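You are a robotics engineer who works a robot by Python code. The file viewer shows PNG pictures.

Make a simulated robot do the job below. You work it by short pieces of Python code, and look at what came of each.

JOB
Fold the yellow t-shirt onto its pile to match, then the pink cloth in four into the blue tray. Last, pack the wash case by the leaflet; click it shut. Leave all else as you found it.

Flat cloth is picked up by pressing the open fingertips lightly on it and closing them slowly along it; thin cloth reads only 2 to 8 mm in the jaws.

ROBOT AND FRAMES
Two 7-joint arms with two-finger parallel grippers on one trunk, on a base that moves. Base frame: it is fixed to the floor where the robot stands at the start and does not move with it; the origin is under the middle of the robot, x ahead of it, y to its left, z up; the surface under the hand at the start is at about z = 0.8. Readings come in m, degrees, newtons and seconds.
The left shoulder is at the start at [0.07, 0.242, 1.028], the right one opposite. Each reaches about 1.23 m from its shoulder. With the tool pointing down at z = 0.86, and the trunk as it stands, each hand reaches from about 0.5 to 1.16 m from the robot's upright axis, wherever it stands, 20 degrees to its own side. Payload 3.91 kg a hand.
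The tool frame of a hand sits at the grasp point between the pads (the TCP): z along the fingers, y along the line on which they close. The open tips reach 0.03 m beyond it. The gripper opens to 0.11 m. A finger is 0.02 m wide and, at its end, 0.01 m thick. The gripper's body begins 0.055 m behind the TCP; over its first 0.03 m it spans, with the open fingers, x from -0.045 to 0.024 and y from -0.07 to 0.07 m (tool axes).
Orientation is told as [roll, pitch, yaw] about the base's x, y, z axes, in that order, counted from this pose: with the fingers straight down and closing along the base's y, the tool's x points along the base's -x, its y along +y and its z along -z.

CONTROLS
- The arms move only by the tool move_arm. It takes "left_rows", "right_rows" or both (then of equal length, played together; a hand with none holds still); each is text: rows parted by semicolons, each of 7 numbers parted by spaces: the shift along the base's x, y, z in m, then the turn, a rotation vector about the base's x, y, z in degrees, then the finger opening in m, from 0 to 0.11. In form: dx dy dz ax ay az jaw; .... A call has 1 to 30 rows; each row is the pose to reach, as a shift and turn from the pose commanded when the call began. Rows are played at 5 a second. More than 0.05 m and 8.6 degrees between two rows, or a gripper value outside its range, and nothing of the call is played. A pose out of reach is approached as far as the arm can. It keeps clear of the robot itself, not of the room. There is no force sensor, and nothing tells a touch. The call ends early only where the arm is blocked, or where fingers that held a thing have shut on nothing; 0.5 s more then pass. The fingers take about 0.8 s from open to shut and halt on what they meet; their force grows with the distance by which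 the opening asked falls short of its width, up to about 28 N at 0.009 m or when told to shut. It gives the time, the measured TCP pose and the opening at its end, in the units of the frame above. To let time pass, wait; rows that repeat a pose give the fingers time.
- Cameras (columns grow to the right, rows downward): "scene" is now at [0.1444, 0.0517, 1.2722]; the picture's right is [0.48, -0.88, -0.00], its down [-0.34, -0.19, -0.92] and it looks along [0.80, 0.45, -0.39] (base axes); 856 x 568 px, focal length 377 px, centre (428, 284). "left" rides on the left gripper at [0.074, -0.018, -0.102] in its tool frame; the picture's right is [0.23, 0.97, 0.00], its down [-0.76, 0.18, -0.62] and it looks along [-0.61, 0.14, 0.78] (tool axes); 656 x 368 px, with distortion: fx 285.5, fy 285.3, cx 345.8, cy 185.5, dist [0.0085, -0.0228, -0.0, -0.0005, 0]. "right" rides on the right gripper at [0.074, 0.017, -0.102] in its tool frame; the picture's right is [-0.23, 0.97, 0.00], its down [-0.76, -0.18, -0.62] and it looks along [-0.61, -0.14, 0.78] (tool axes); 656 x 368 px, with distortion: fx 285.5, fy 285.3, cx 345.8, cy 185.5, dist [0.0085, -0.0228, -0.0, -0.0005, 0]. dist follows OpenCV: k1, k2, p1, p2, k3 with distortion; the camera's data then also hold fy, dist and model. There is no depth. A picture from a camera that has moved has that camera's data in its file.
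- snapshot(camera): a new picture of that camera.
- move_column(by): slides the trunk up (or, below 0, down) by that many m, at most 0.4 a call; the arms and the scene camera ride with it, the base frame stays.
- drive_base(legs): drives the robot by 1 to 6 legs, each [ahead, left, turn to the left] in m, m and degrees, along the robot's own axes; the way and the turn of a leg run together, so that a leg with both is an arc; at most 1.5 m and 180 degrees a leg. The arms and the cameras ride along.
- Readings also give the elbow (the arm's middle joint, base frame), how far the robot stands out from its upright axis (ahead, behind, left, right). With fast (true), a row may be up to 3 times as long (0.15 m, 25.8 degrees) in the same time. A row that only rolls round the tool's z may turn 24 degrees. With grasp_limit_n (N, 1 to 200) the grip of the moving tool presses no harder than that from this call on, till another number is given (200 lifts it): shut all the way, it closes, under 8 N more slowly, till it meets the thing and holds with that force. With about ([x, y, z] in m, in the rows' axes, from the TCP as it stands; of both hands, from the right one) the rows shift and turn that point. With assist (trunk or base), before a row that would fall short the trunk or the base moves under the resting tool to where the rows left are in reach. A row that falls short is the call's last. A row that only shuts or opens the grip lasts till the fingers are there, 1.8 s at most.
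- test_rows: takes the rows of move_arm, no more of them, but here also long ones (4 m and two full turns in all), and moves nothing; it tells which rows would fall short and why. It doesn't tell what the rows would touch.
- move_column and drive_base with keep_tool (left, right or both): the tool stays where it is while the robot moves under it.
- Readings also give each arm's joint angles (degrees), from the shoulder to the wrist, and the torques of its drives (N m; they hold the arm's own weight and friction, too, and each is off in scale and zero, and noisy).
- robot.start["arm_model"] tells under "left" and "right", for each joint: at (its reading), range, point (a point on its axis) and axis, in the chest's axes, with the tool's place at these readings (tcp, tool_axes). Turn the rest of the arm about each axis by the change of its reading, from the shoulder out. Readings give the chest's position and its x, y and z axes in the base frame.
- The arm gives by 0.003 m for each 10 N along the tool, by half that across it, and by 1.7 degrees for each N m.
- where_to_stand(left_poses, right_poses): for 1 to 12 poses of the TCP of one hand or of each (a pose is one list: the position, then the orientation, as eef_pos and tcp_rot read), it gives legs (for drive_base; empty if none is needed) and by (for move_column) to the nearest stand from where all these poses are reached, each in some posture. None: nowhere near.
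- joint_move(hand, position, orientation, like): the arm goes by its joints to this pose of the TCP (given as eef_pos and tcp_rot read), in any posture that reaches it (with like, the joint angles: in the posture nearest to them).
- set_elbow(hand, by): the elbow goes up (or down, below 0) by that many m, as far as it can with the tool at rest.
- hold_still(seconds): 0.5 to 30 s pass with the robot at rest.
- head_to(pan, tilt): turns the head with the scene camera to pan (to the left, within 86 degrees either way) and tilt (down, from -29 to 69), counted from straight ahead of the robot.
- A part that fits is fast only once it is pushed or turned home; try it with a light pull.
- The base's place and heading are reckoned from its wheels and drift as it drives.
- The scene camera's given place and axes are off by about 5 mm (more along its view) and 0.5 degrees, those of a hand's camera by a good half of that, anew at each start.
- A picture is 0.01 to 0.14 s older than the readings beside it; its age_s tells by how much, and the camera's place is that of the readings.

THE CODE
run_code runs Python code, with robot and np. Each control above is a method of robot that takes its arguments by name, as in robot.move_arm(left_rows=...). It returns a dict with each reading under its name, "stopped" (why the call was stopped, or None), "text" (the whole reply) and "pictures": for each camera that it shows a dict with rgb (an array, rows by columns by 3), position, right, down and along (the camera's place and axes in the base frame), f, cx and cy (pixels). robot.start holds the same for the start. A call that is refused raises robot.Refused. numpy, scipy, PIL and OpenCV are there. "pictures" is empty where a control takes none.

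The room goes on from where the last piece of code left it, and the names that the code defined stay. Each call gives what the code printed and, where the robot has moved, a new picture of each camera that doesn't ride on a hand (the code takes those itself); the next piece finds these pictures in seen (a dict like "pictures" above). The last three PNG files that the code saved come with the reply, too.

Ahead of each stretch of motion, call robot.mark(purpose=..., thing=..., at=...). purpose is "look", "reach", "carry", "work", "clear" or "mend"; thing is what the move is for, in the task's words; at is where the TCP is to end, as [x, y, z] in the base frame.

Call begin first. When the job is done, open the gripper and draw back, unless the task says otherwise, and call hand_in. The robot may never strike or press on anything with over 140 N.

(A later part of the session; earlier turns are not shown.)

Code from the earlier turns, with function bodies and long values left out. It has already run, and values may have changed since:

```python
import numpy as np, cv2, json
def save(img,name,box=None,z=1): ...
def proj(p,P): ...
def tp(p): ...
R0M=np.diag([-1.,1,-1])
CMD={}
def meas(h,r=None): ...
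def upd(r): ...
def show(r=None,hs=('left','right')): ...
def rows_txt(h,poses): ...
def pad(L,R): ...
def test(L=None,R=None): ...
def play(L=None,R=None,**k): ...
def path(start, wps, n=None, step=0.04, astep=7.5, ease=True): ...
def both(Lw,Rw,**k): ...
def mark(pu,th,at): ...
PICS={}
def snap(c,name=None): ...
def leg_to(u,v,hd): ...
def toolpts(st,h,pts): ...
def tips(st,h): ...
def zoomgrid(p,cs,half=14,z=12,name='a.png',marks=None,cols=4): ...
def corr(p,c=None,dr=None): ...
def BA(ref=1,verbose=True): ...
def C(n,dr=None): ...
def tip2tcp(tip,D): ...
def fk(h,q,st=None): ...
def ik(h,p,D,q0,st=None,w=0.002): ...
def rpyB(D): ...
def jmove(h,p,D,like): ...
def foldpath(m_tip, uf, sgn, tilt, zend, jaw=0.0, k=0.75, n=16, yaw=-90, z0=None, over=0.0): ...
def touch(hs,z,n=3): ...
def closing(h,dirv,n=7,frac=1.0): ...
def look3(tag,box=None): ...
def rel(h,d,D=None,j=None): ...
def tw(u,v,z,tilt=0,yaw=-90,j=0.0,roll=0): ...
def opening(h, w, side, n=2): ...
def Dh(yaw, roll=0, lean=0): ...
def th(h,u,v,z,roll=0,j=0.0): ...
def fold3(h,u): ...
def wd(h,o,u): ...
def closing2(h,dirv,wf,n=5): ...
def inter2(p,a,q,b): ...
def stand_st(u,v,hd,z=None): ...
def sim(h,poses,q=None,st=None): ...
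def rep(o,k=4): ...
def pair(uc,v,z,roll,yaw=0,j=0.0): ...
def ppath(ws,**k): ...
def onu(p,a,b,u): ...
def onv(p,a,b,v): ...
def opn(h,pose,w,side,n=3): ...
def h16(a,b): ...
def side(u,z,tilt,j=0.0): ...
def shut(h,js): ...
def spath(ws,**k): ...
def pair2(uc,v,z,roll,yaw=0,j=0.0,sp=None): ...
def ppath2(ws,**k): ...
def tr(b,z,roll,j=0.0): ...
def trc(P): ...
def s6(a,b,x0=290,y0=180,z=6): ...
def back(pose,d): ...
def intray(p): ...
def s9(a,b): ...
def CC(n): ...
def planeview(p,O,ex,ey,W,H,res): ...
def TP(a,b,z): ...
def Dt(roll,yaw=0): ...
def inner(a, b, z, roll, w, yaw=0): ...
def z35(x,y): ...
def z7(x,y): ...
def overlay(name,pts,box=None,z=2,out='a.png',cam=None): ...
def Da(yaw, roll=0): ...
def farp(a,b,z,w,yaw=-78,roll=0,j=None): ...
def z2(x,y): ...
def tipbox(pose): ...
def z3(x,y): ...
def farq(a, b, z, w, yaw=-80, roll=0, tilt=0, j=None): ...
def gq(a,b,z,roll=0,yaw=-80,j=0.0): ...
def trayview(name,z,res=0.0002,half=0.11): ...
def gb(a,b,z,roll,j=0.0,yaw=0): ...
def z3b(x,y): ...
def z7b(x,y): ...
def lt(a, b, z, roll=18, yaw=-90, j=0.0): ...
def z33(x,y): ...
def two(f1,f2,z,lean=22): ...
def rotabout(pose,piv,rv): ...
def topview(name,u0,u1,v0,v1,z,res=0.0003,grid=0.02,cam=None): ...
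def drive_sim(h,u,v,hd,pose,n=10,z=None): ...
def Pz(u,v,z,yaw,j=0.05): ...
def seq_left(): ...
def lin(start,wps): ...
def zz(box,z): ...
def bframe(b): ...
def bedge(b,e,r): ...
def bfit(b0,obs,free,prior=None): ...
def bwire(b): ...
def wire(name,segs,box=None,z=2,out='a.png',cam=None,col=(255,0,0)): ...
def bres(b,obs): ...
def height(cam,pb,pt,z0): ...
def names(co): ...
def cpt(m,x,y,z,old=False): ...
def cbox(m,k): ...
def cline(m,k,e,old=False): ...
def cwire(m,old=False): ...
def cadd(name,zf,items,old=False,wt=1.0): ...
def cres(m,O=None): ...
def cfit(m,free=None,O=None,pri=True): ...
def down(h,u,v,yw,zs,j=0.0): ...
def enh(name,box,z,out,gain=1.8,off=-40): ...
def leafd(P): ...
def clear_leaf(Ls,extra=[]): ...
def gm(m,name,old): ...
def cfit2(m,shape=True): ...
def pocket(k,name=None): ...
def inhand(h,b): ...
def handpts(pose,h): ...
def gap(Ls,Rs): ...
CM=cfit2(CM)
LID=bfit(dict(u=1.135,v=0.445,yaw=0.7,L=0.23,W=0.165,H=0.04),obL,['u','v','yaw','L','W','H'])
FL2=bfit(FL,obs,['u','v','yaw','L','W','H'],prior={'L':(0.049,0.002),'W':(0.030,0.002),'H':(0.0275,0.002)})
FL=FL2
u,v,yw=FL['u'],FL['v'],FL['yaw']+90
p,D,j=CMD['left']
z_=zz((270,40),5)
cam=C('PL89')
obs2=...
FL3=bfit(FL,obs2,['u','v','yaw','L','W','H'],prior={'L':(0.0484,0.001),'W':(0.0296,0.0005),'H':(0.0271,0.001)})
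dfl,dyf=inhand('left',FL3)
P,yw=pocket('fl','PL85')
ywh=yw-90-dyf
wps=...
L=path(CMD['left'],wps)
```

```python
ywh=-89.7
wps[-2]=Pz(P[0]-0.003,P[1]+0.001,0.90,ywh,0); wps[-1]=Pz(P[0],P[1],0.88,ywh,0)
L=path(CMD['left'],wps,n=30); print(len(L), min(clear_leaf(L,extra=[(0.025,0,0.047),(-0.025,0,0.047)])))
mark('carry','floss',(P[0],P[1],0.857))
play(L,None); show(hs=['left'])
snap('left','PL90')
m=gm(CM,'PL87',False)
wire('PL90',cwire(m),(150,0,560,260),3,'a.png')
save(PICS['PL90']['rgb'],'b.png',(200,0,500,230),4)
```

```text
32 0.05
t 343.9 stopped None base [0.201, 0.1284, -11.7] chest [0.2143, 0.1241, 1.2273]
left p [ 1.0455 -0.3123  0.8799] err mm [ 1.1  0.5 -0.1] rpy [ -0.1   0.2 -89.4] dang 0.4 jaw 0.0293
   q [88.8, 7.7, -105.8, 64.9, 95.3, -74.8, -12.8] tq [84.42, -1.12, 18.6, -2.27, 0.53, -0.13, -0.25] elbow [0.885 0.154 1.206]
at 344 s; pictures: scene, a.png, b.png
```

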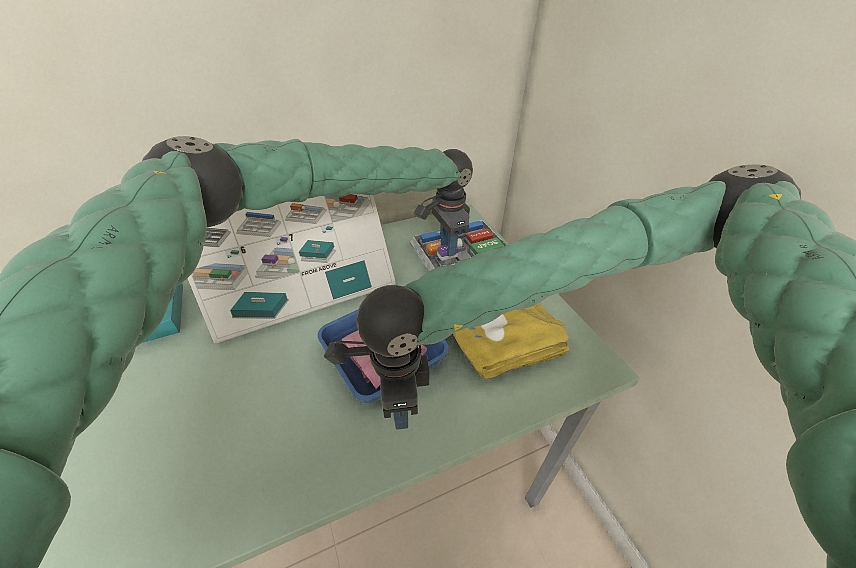

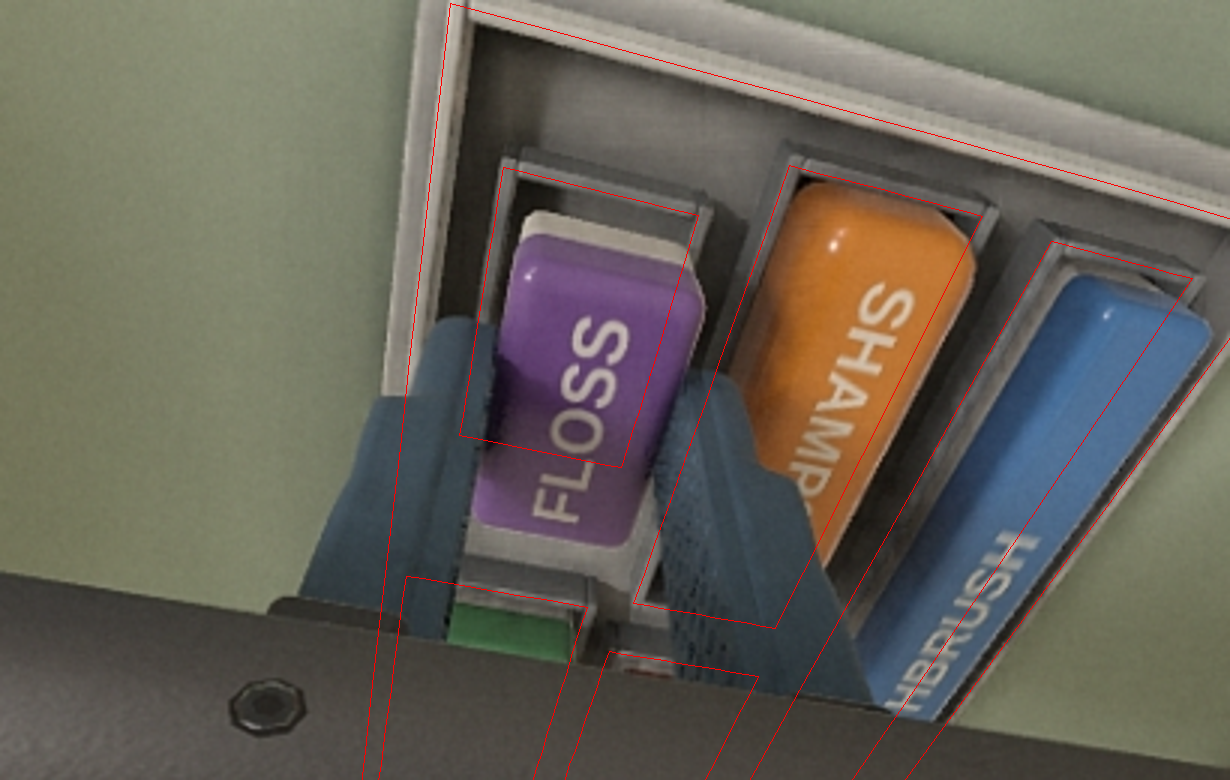

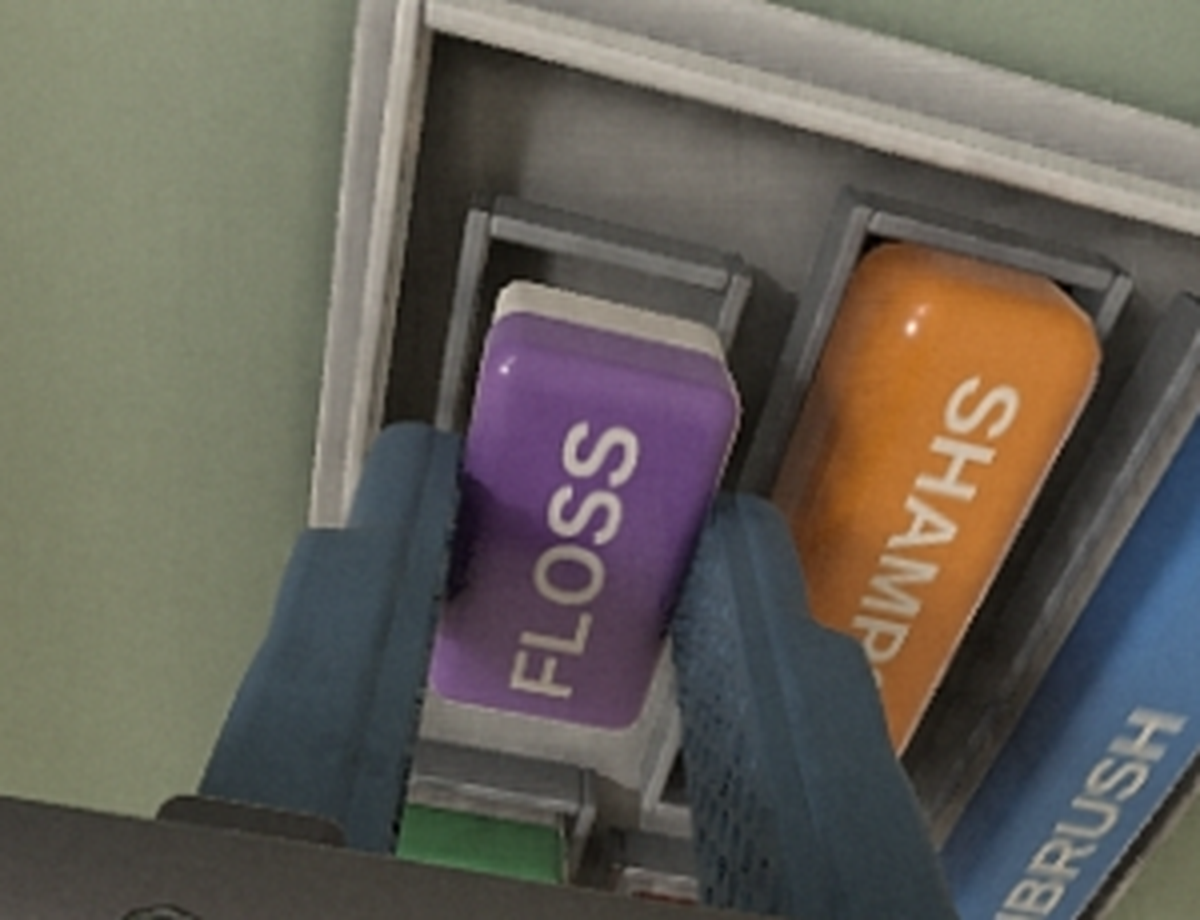

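```python
cadd('PL90',zz((200,0),4),[('fl','NL',478,222),('fl','FL',739,285),('fl','N',447,410),('fl','F',728,325),('sh','NL',861,218),('sh','FL',1121,287),('sh','NR',652,812),('so','FL',585,812),('so','L',430,790),('rim','NL',412,8),('rim','N',366,400),('rim','L',800,112),('rim','L',1150,208)])
CM=cfit2(CM)
P,yw=pocket('fl','PL90'); print(P,yw)
p,D,j=meas('left'); M=D.as_matrix()@R0M; print('floss now',p+M@dfl, 'cmd',CMD['left'][0])
m=gm(CM,'PL90',False)
fb=dict(FL3); q=p+M@dfl; fb.update(u=q[0],v=q[1],z0=q[2],yaw=-89.4-90+dyf)
wire('PL90',cwire(m)+bwire(fb),(200,0,500,230),4,'a.png')
```

```text
{'zr': 0.8265, 'zp': 0.8205, 'hu': 0.0768, 'hv': 0.1106, 'tbN': 0.0363, 'tbF': 0.0667, 'tbL': 0.0982, 'tbR': -0.0975, 'shN': -0.0162, 'shF': 0.0215, 'shL': 0.0998, 'shR': -0.0061, 'plN': -0.0182, 'plF': 0.0234, 'plL': -0.0238, 'plR': -0.0987, 'soN': -0.0725, 'soF': -0.0274, 'soL': -0.0099, 'soR': -0.1, 'flN': -0.0653, 'flF': -0.0292, 'flL': 0.088, 'flR': 0.032}
{'PL73': [-0.52, 0.62, 0.1], 'PL74': [0.08, 0.24, 0.05], 'PL76': [1.13, 0.14, 0.0], 'PL79': [1.37, 0.94, 0.19], 'PL85': [1.94, 0.91, 0.2], 'PL90': [1.22, 0.1, 0.05], 'PR83': [2.29, -0.46, 0.01], 'old': [-6.29, 2.28, -0.08]}
rms 0.49 [('PL73', 'tb', 'N', 1.4), ('PL73', 'rim', 'F', -1.1), ('PL74', 'rim', 'F', -1.4), ('PL74', 'rim', 'F', -1.3), ('PL74', 'rim', 'F', 1.5), ('PL76', 'rim', 'N', 1.1), ('PL76', 'rim', 'N', 1.1), ('PL76', 'rim', 'L', 1.6), ('PL76', 'fl', 'L', 1.3), ('PL79', 'rim', 'N', 1.3), ('PL79', 'sh', 'F', -1.5), ('PR83', 'rim', 'N', -1.6), ('PL85', 'rim', 'N', -2.4), ('PL90', 'sh', 'R', 1.4), ('PL90', 'so', 'L', 1.5)]
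[ 1.04379024 -0.31347586  0.82050165] 0.5485724513841874
floss now [ 1.04600784 -0.31208267  0.83289908] cmd [ 1.04446191 -0.31281925  0.88      ]
at 344 s; pictures: a.png
```

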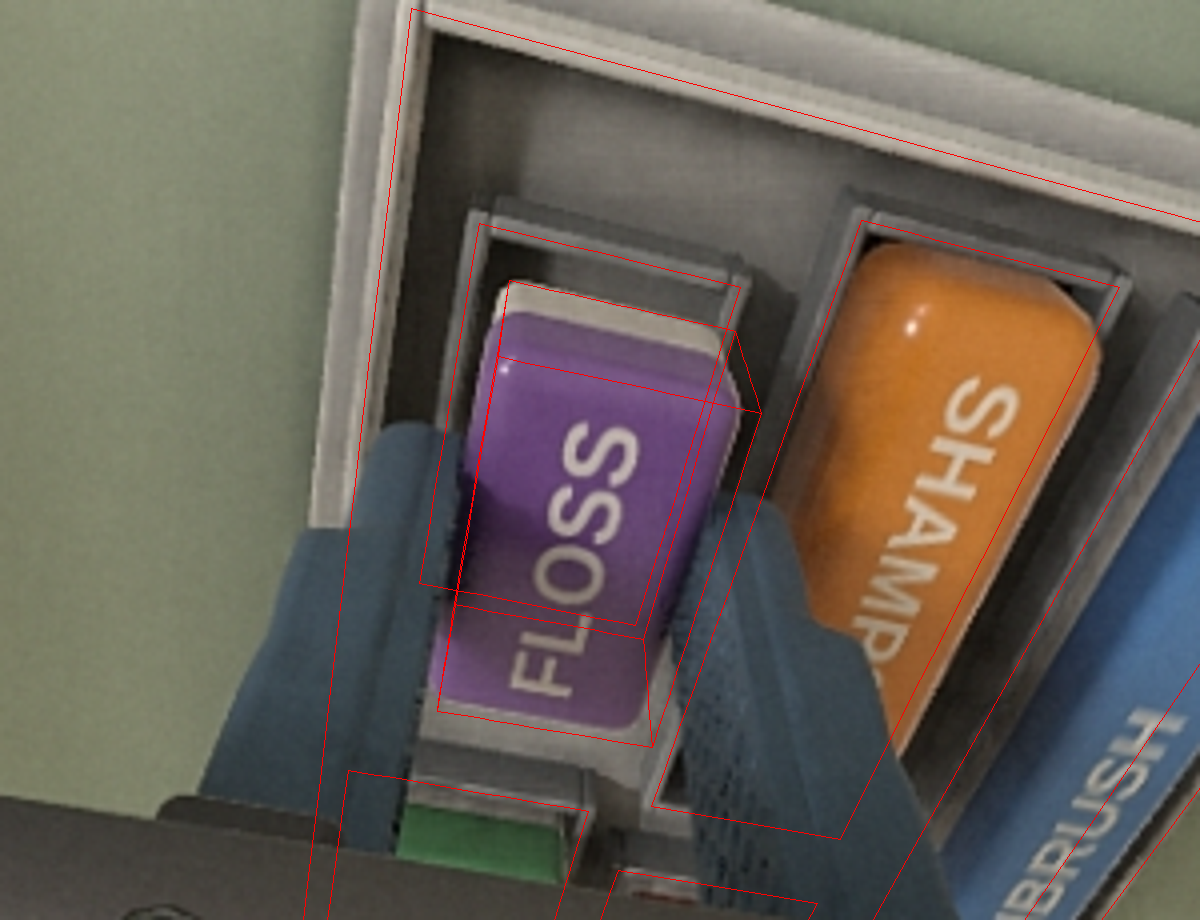

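```python
c=CMD['left'][0]; u,v=c[0]-0.0014,c[1]-0.0012
play(down('left',u,v,-90.0,[0.873,0.867,0.863]),None); show(hs=['left'])
snap('left','PL91'); save(PICS['PL91']['rgb'],'b.png',(200,0,500,230),4)
```

```text
t 345.0 stopped None base [0.201, 0.1284, -11.7] chest [0.2138, 0.1241, 1.2262]
left p [ 1.0433 -0.3135  0.8627] err mm [ 0.3  0.5 -0.3] rpy [  0.1   0.2 -90. ] dang 0.2 jaw 0.0293
   q [88.3, 7.2, -107.0, 64.4, 95.3, -73.5, -13.3] tq [84.17, -2.05, 19.67, -2.4, 0.28, 0.06, -0.05] elbow [0.885 0.15  1.2  ]
at 345 s; pictures: scene, b.png
```

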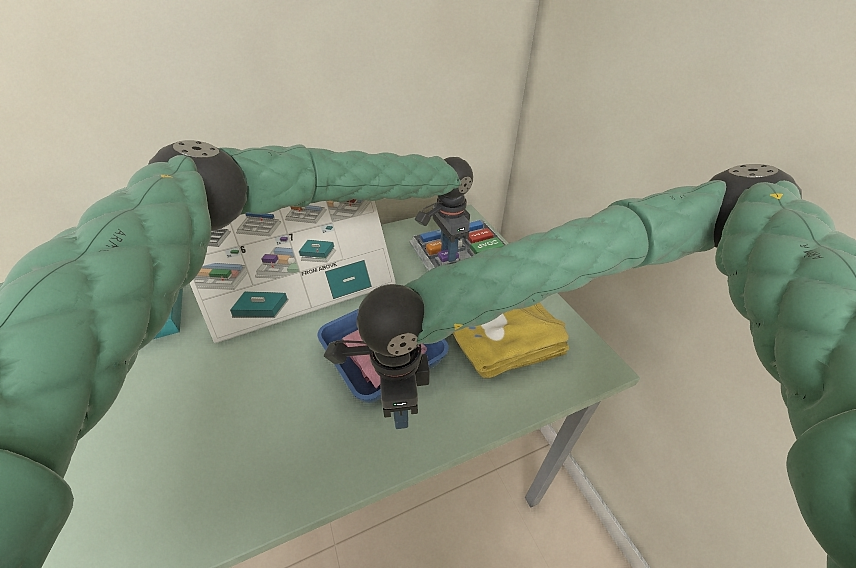

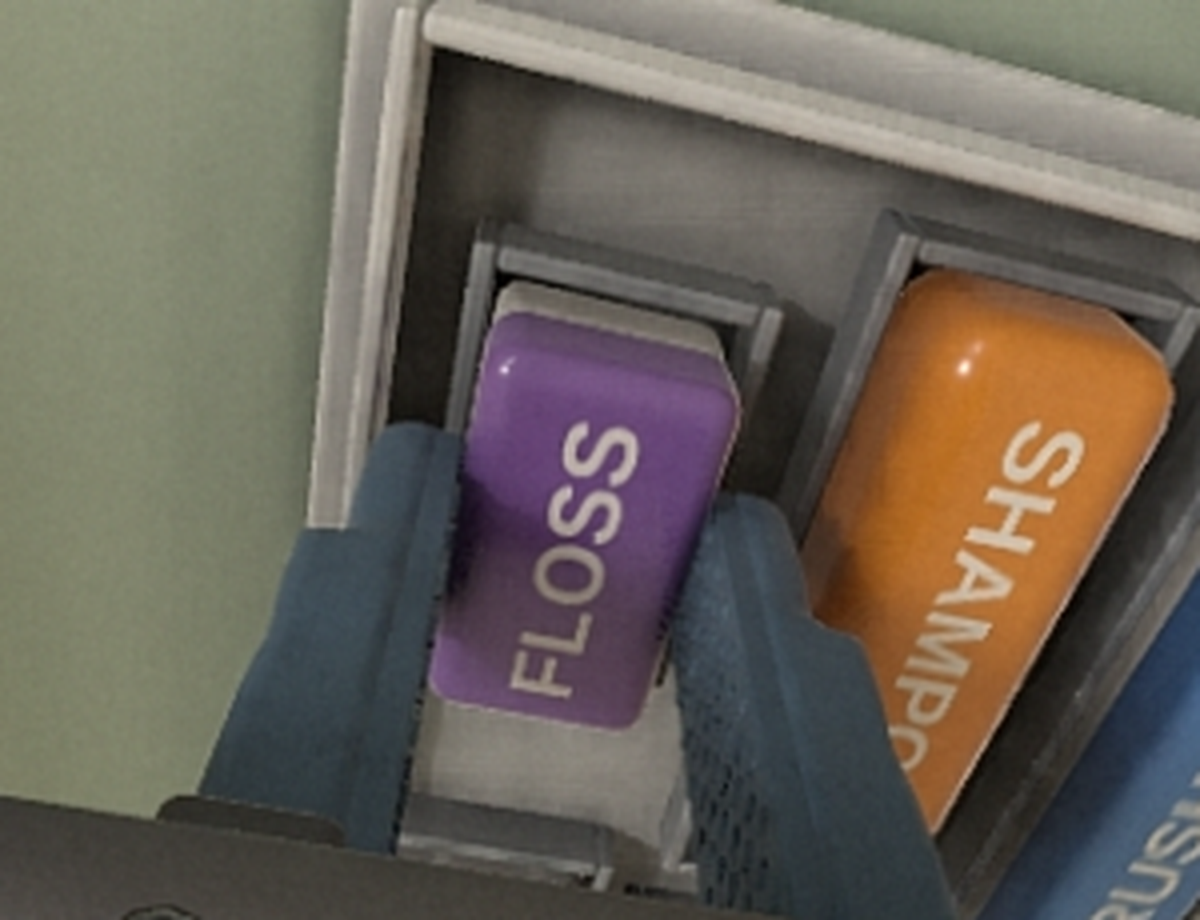

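```python
u+=0.0004
play(down('left',u,v,-90.0,[0.859,0.8565]),None); show(hs=['left'])
snap('left','PL92'); save(PICS['PL92']['rgb'],'b.png',(200,0,500,230),4)
```

```text
t 345.5 stopped None base [0.201, 0.1284, -11.7] chest [0.2138, 0.1241, 1.2262]
left p [ 1.0437 -0.3137  0.8572] err mm [0.3 0.3 0.7] rpy [  0.1   0.2 -90. ] dang 0.2 jaw 0.0296
   q [87.8, 7.1, -107.0, 64.1, 95.1, -73.3, -13.4] tq [79.29, -1.83, 18.82, -2.09, 0.03, -0.16, -0.08] elbow [0.884 0.149 1.196]
at 346 s; pictures: scene, b.png
```

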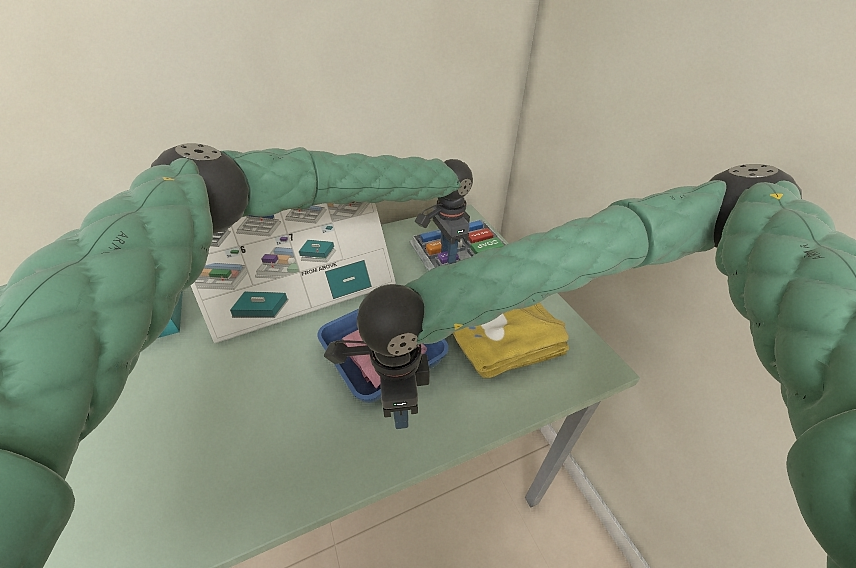

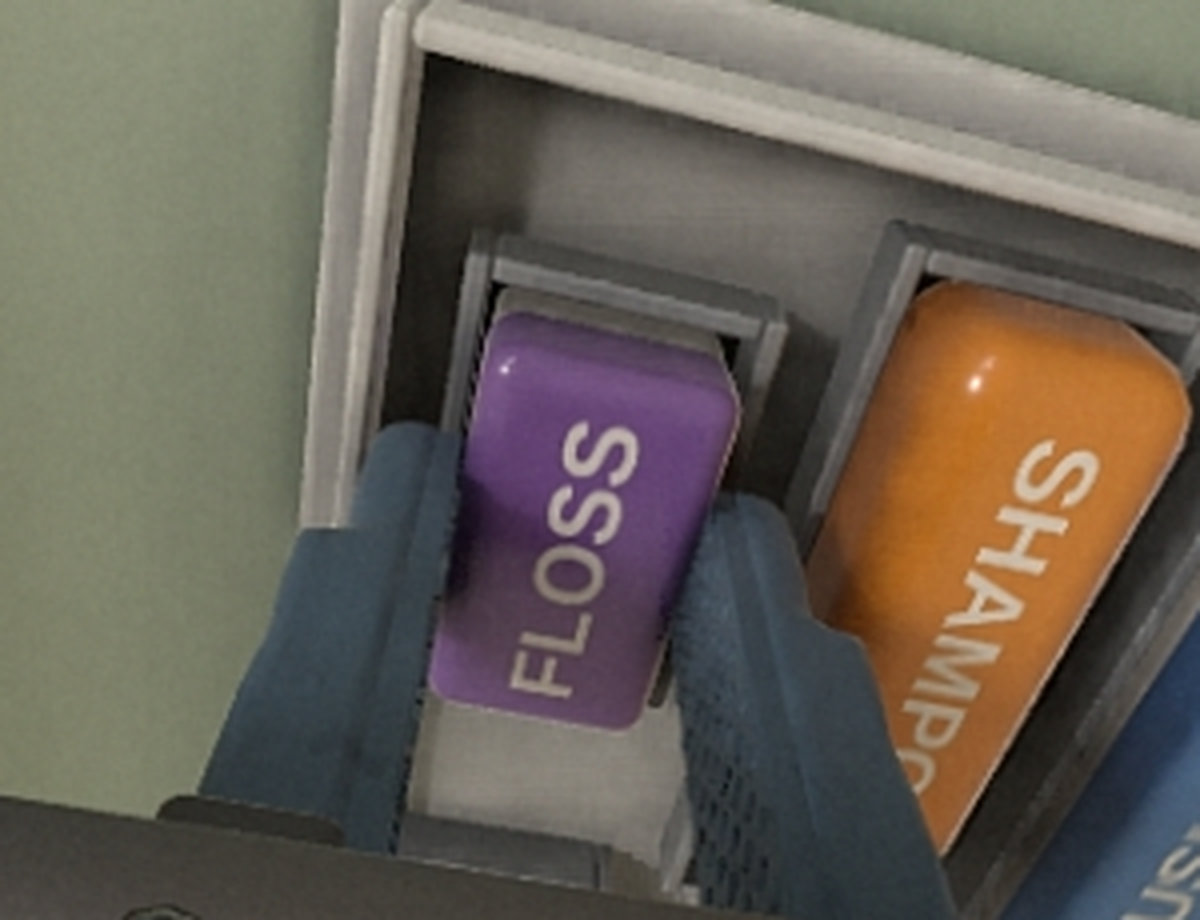

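```python
mark('clear','floss',(1.036,-0.308,0.935))
L=[Pz(u,v,0.857,-90,0.0355),Pz(u,v,0.864,-90,0.0355),Pz(u,v,0.88,-90,0.0355),Pz(u-0.002,v+0.001,0.912,-90,0.0355),Pz(1.036,-0.308,0.935,-90,0.0355)]
play(L[:1],None); play(L[1:],None); show(hs=['left'])
snap('left','PL93'); save(PICS['PL93']['rgb'],'a.png',None,2); save(PICS['PL93']['rgb'],'b.png',(250,0,520,240),4)
```

```text
t 347.4 stopped None base [0.2009, 0.1284, -11.7] chest [0.2135, 0.1245, 1.2263]
left p [ 1.0365 -0.3071  0.9348] err mm [ 0.5  0.9 -0.2] rpy [  0.1   0.2 -89.9] dang 0.2 jaw 0.0353
   q [92.6, 9.2, -105.3, 68.8, 97.2, -76.9, -11.5] tq [83.61, -1.08, 22.31, -2.64, 0.26, -0.24, -0.06] elbow [0.889 0.167 1.242]
at 347 s; pictures: scene, a.png, b.png
```

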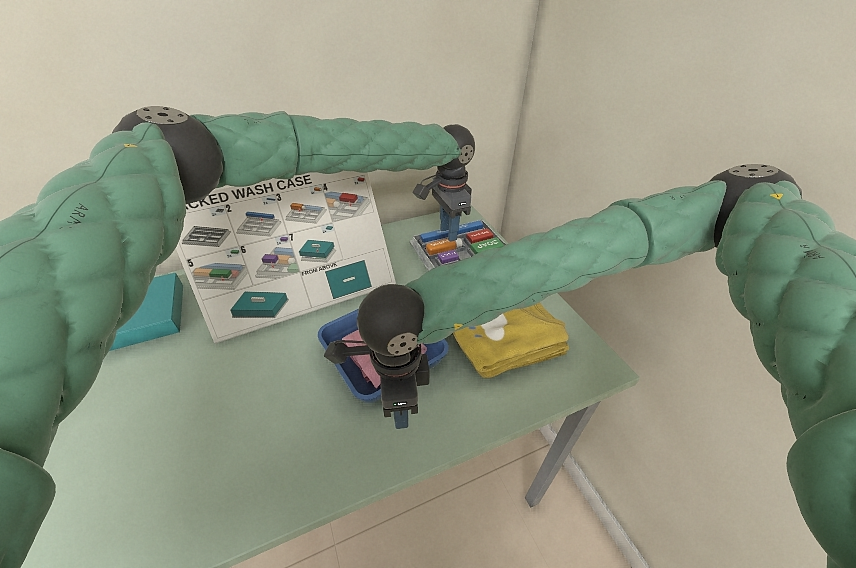

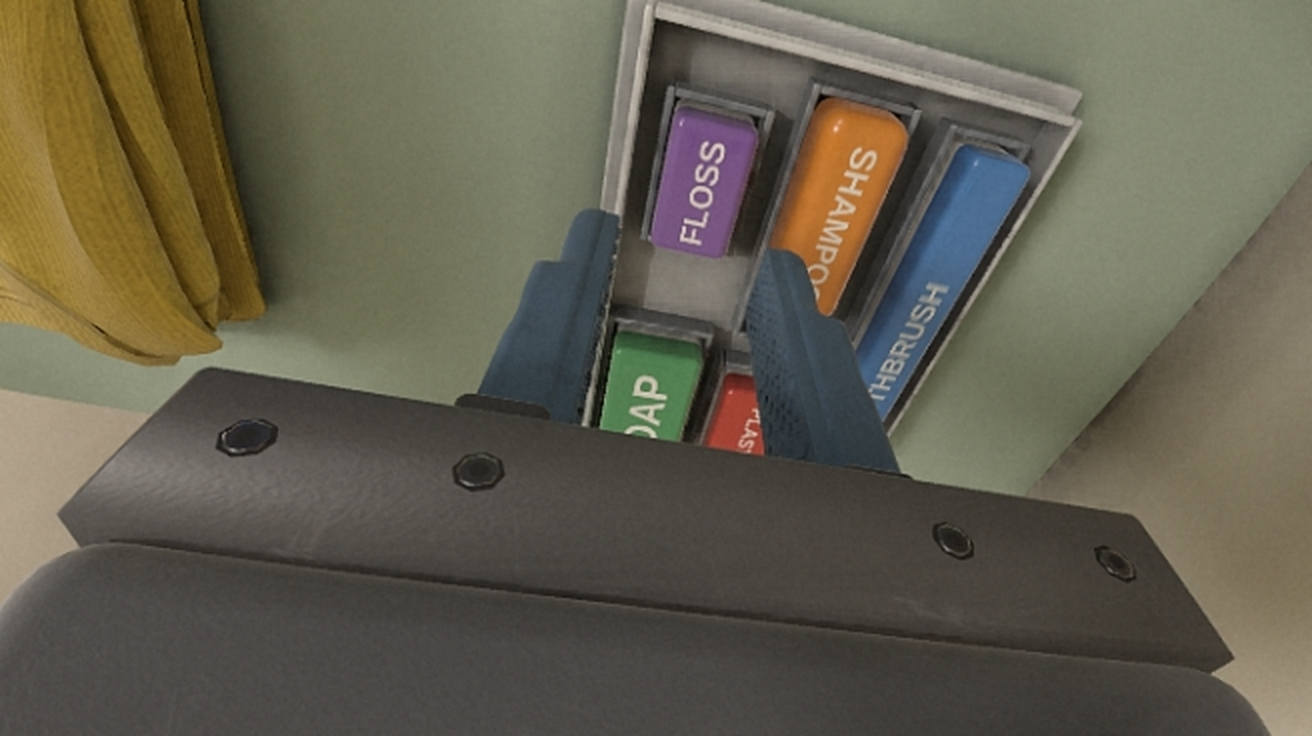

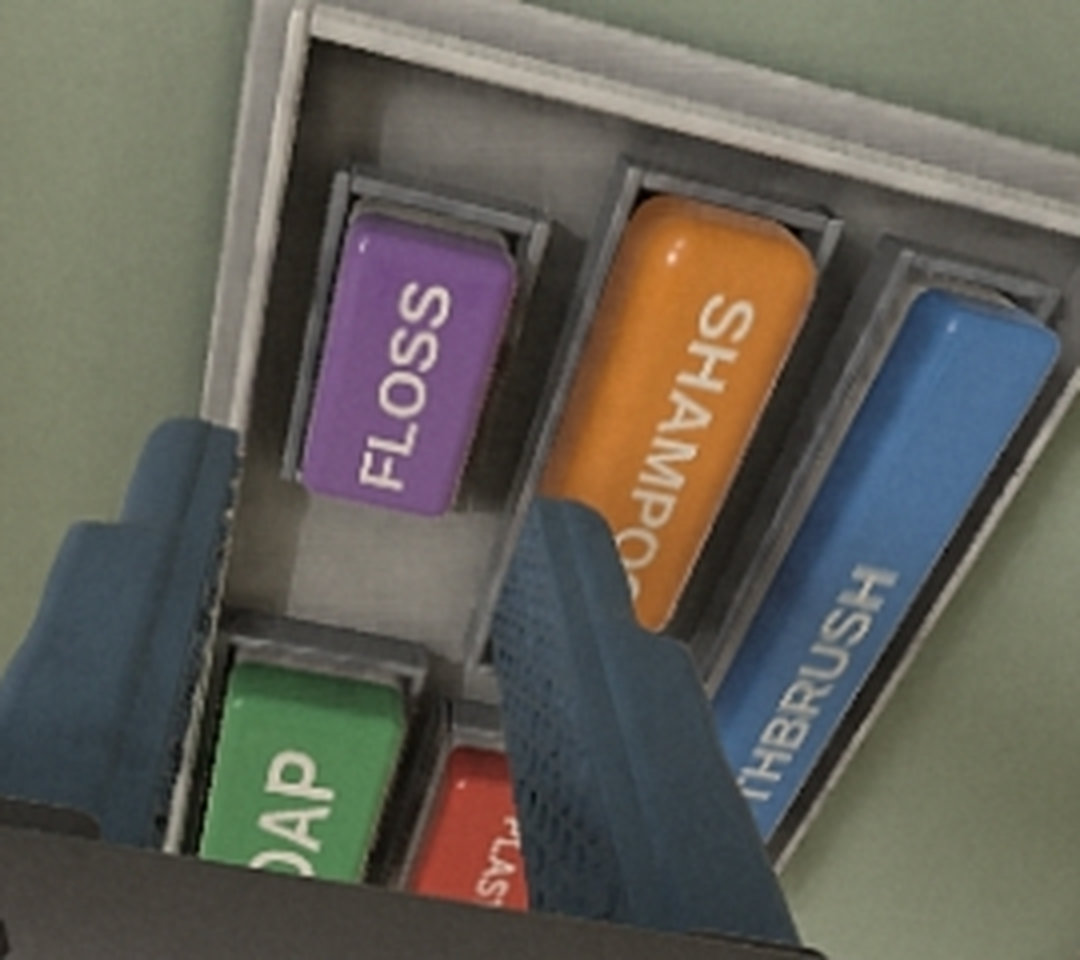

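```python
cadd('PL93',zz((250,0),4),[('fl','NL',342,180),('fl','FL',541,229),('fl','NR',290,475),('sh','NL',634,176),('sh','FL',834,224),('sh','NR',476,668),('so','FL',418,680),('rim','NL',303,17),('rim','L',700,117),('rim','L',1050,215),('rim','N',243,400),('rim','N',176,830),('rim','F',1045,425),('rim','F',790,850)])
CM=cfit2(CM)
print(pocket('rim','PL93'),pocket('rim','PL90'))
m=gm(CM,'PL93',False)
wire('PL93',cwire(m),(290,0,560,130),5,'a.png')
save(PICS['PL93']['rgb'],'b.png',(450,15,560,105),10)
save(PICS['PL92']['rgb'],'c.png',(270,0,370,70),12)
```

```text
{'zr': 0.8265, 'zp': 0.8206, 'hu': 0.0767, 'hv': 0.1107, 'tbN': 0.0363, 'tbF': 0.0667, 'tbL': 0.0982, 'tbR': -0.0975, 'shN': -0.0162, 'shF': 0.0214, 'shL': 0.0998, 'shR': -0.0061, 'plN': -0.0182, 'plF': 0.0234, 'plL': -0.0238, 'plR': -0.0987, 'soN': -0.0725, 'soF': -0.0274, 'soL': -0.01, 'soR': -0.1, 'flN': -0.0653, 'flF': -0.0292, 'flL': 0.0879, 'flR': 0.0319}
{'PL73': [-0.55, 0.73, 0.09], 'PL74': [0.11, 0.32, 0.05], 'PL76': [1.12, 0.21, 0.0], 'PL79': [1.38, 0.98, 0.17], 'PL85': [1.88, 0.93, 0.2], 'PL90': [1.19, 0.09, 0.06], 'PL93': [1.36, 0.6, 0.07], 'PR83': [2.32, -0.4, 0.01], 'old': [-6.37, 2.36, -0.07]}
rms 0.5 [('PL73', 'tb', 'N', 1.3), ('PL73', 'rim', 'F', -1.3), ('PL74', 'rim', 'F', -1.5), ('PL74', 'rim', 'F', -1.5), ('PL74', 'rim', 'F', 1.4), ('PL76', 'rim', 'N', 1.3), ('PL76', 'rim', 'N', 1.2), ('PL76', 'rim', 'L', 1.8), ('PL76', 'fl', 'L', 1.4), ('PL79', 'rim', 'N', 1.5), ('PL79', 'sh', 'F', -1.5), ('PR83', 'rim', 'N', -1.4), ('PL85', 'rim', 'N', -2.3), ('PL90', 'sh', 'R', 1.3), ('PL90', 'so', 'L', 1.3), ('PL93', 'so', 'L', 1.9)]
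(array([ 1.09177849, -0.37250487,  0.82649586]), np.float64(0.5691289769459872)) (array([ 1.09160531, -0.37301201,  0.82649586]), np.float64(0.5537794456453973))
at 347 s; pictures: a.png, b.png, c.png
```

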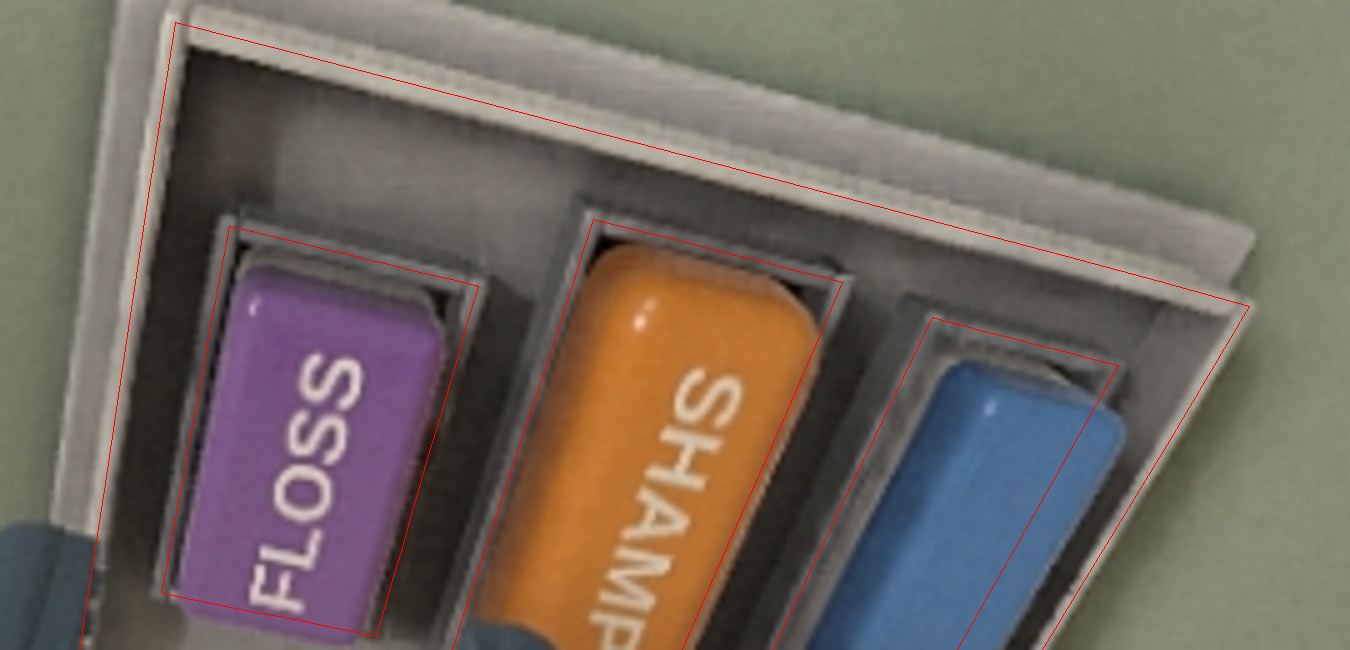

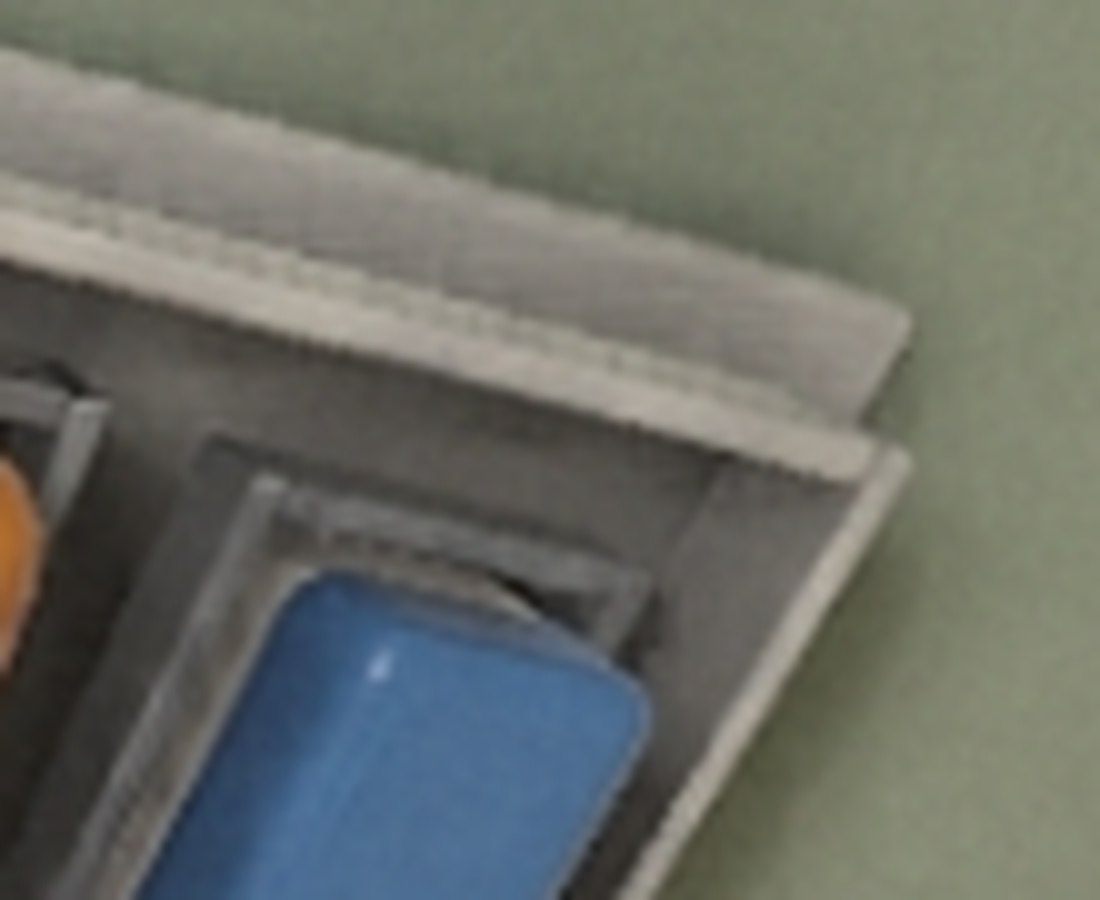

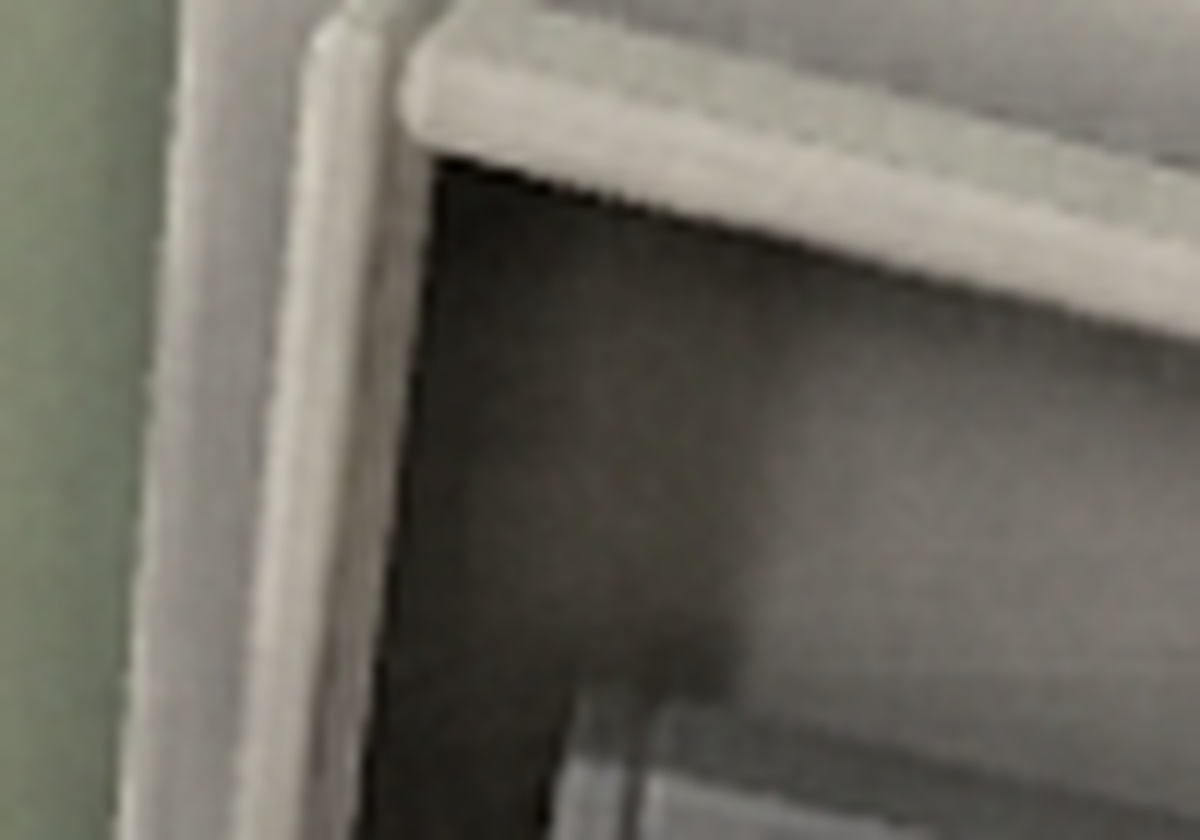

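```python
wps=[Pz(0.985,-0.26,0.943,-90,0.0355),Pz(0.94,-0.08,0.948,-90,0.0355),Pz(0.945,0.18,0.952,-90,0.0355),Pz(1.01,0.355,0.955,-90,0.0355),Pz(1.10,0.42,0.95,-90,0.0355)]
L=path(CMD['left'],wps); print(len(L))
print(np.array(clear_leaf(L)))
print(min(gap(L,[CMD['right']]*len(L))))
print(test(L[:30],None))
L2=path(L[-1],[Pz(1.136,0.446,0.91,-90,0.0355),Pz(1.136,0.446,0.875,-90,0.0355)])
rep(sim('left',L+L2))
```

```text
25
[0.11  0.111 0.105 0.097 0.09  0.08  0.08  0.084 0.085 0.083 0.081 0.078
 0.075 0.071 0.068 0.061 0.049 0.046 0.043 0.045 0.055 0.067 0.08  0.091
 0.1  ]
0.142
test: every row is in reach
True
   [  93.   11. -105.   73.   97.  -77.   -9.] 0.0 [0.897 0.178 1.245]
   [  95.   20. -106.   89.   95.  -75.   -2.] 0.0 [0.907 0.258 1.265]
   [  98.   34. -109.  106.   92.  -74.    0.] 0.0 [0.898 0.397 1.279]
   [ 100.   53. -112.  117.   89.  -75.   -8.] 0.0 [0.835 0.567 1.279]
   [ 103.   71. -114.  119.   88.  -77.  -23.] 0.0 [0.731 0.697 1.261]
   [ 104.   77. -114.  110.   89.  -78.  -38.] 0.0 [0.688 0.733 1.252]
   [ 103.   75. -114.   98.   92.  -77.  -48.] 0.0 [0.707 0.718 1.254]
   [  97.   71. -116.   89.   93.  -70.  -53.] 0.0 [0.731 0.698 1.238]
at 347 s; pictures: scene
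```

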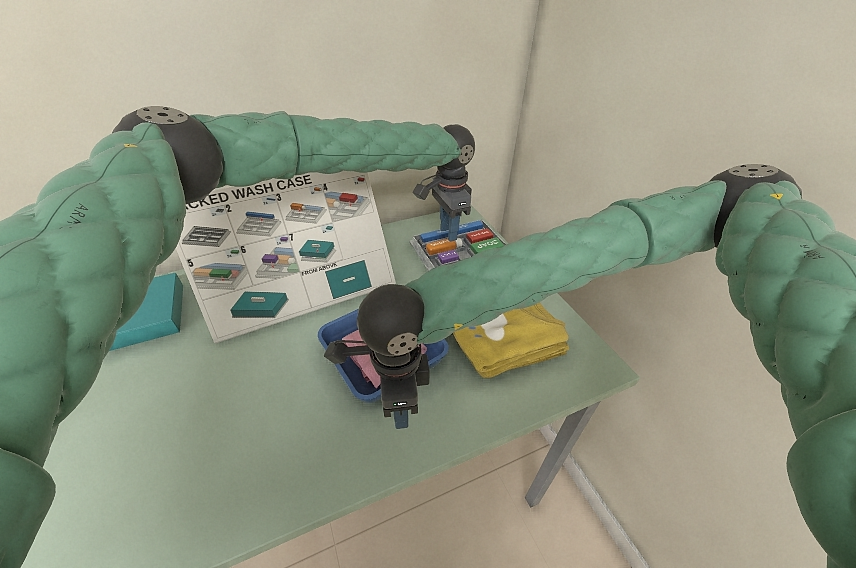

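```python
import copy
HB=dict(u=1.137,v=0.446,yaw=0.3,L=0.068,W=0.013,H=0.0195,z0=0.8426)
def preview(tcp,out):
    p0=np.array([1.0365,-0.3071,0.9348]); d=np.array(tcp)-p0
    segs=[(a-d,b-d) for a,b in bwire(LID)+bwire(HB)]
    s2=[]
    for a,b in segs:
        for i in range(10): s2.append((a+(b-a)*i/10,a+(b-a)*(i+1)/10))
    wire('PL93',s2,(0,0,656,368),1.5,out)
preview((1.10,0.42,0.95),'a.png'); preview((1.118,0.42,0.955),'b.png'); preview((1.136,0.446,0.875),'c.png')
```

```text
at 347 s; pictures: a.png, b.png, c.png
```

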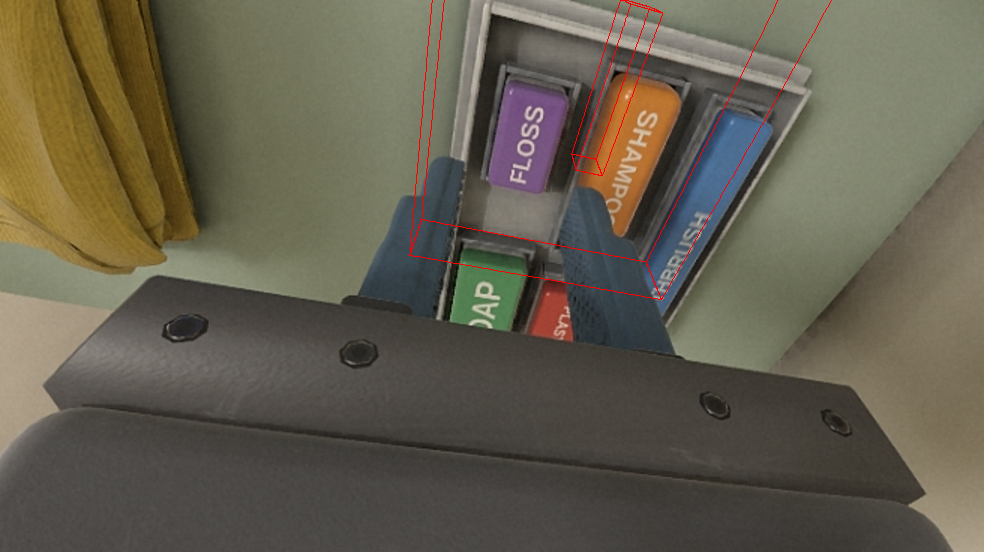

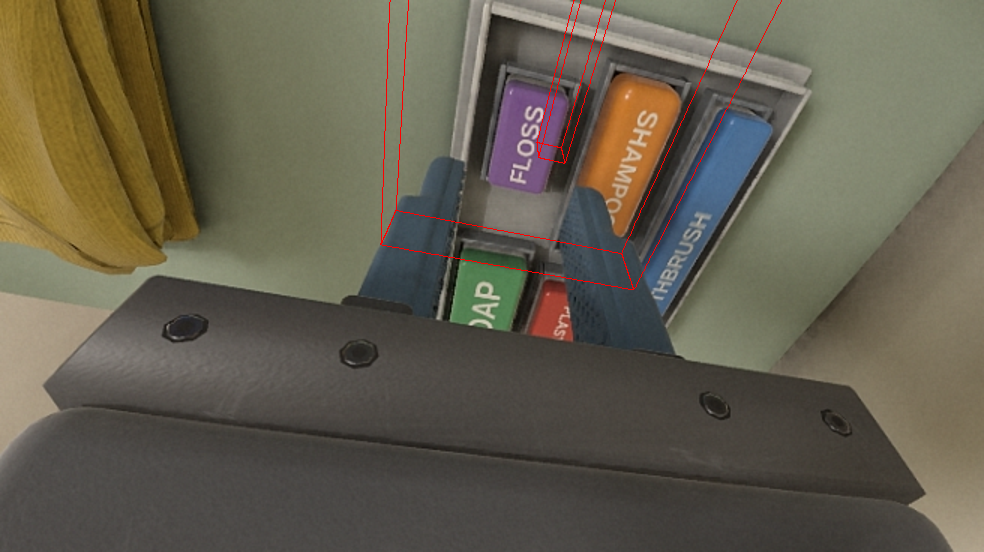

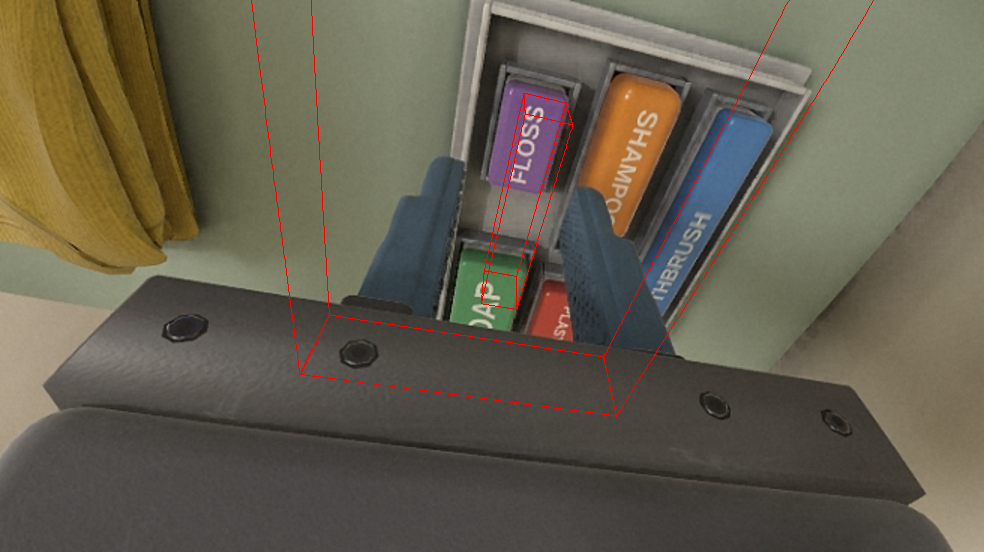

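```python
wps=[Pz(0.985,-0.26,0.943,-90,0.0355),Pz(0.94,-0.08,0.948,-90,0.0355),Pz(0.94,0.18,0.952,-90,0.0355),Pz(1.01,0.36,0.952,-90,0.0355),Pz(1.09,0.425,0.945,-90,0.0355),Pz(1.12,0.436,0.933,-90,0.0355)]
L=path(CMD['left'],wps); print(len(L),min(clear_leaf(L)))
mark('reach','wash case lid',(1.136,0.446,0.875))
play(L,None); show(hs=['left'])
snap('left','PL94')
def fine(segs,n=10): return [(a+(b-a)*i/n,a+(b-a)*(i+1)/n) for a,b in segs for i in range(n)]
wire('PL94',fine(bwire(LID)+bwire(HB)),(180,0,600,250),3,'a.png')
save(PICS['PL94']['rgb'],'b.png',(220,0,560,240),4)
```

```text
26 0.045
t 353.8 stopped None base [0.201, 0.1284, -11.7] chest [0.212, 0.1305, 1.2275]
left p [1.1204 0.4365 0.9332] err mm [0.4 0.5 0.2] rpy [  0.1   0.1 -89.9] dang 0.2 jaw 0.0353
   q [100.6, 73.5, -113.6, 94.3, 91.5, -76.1, -50.0] tq [46.61, -13.16, 22.01, -0.65, 0.5, -0.18, 0.02] elbow [0.713 0.719 1.248]
at 354 s; pictures: scene, a.png, b.png
```

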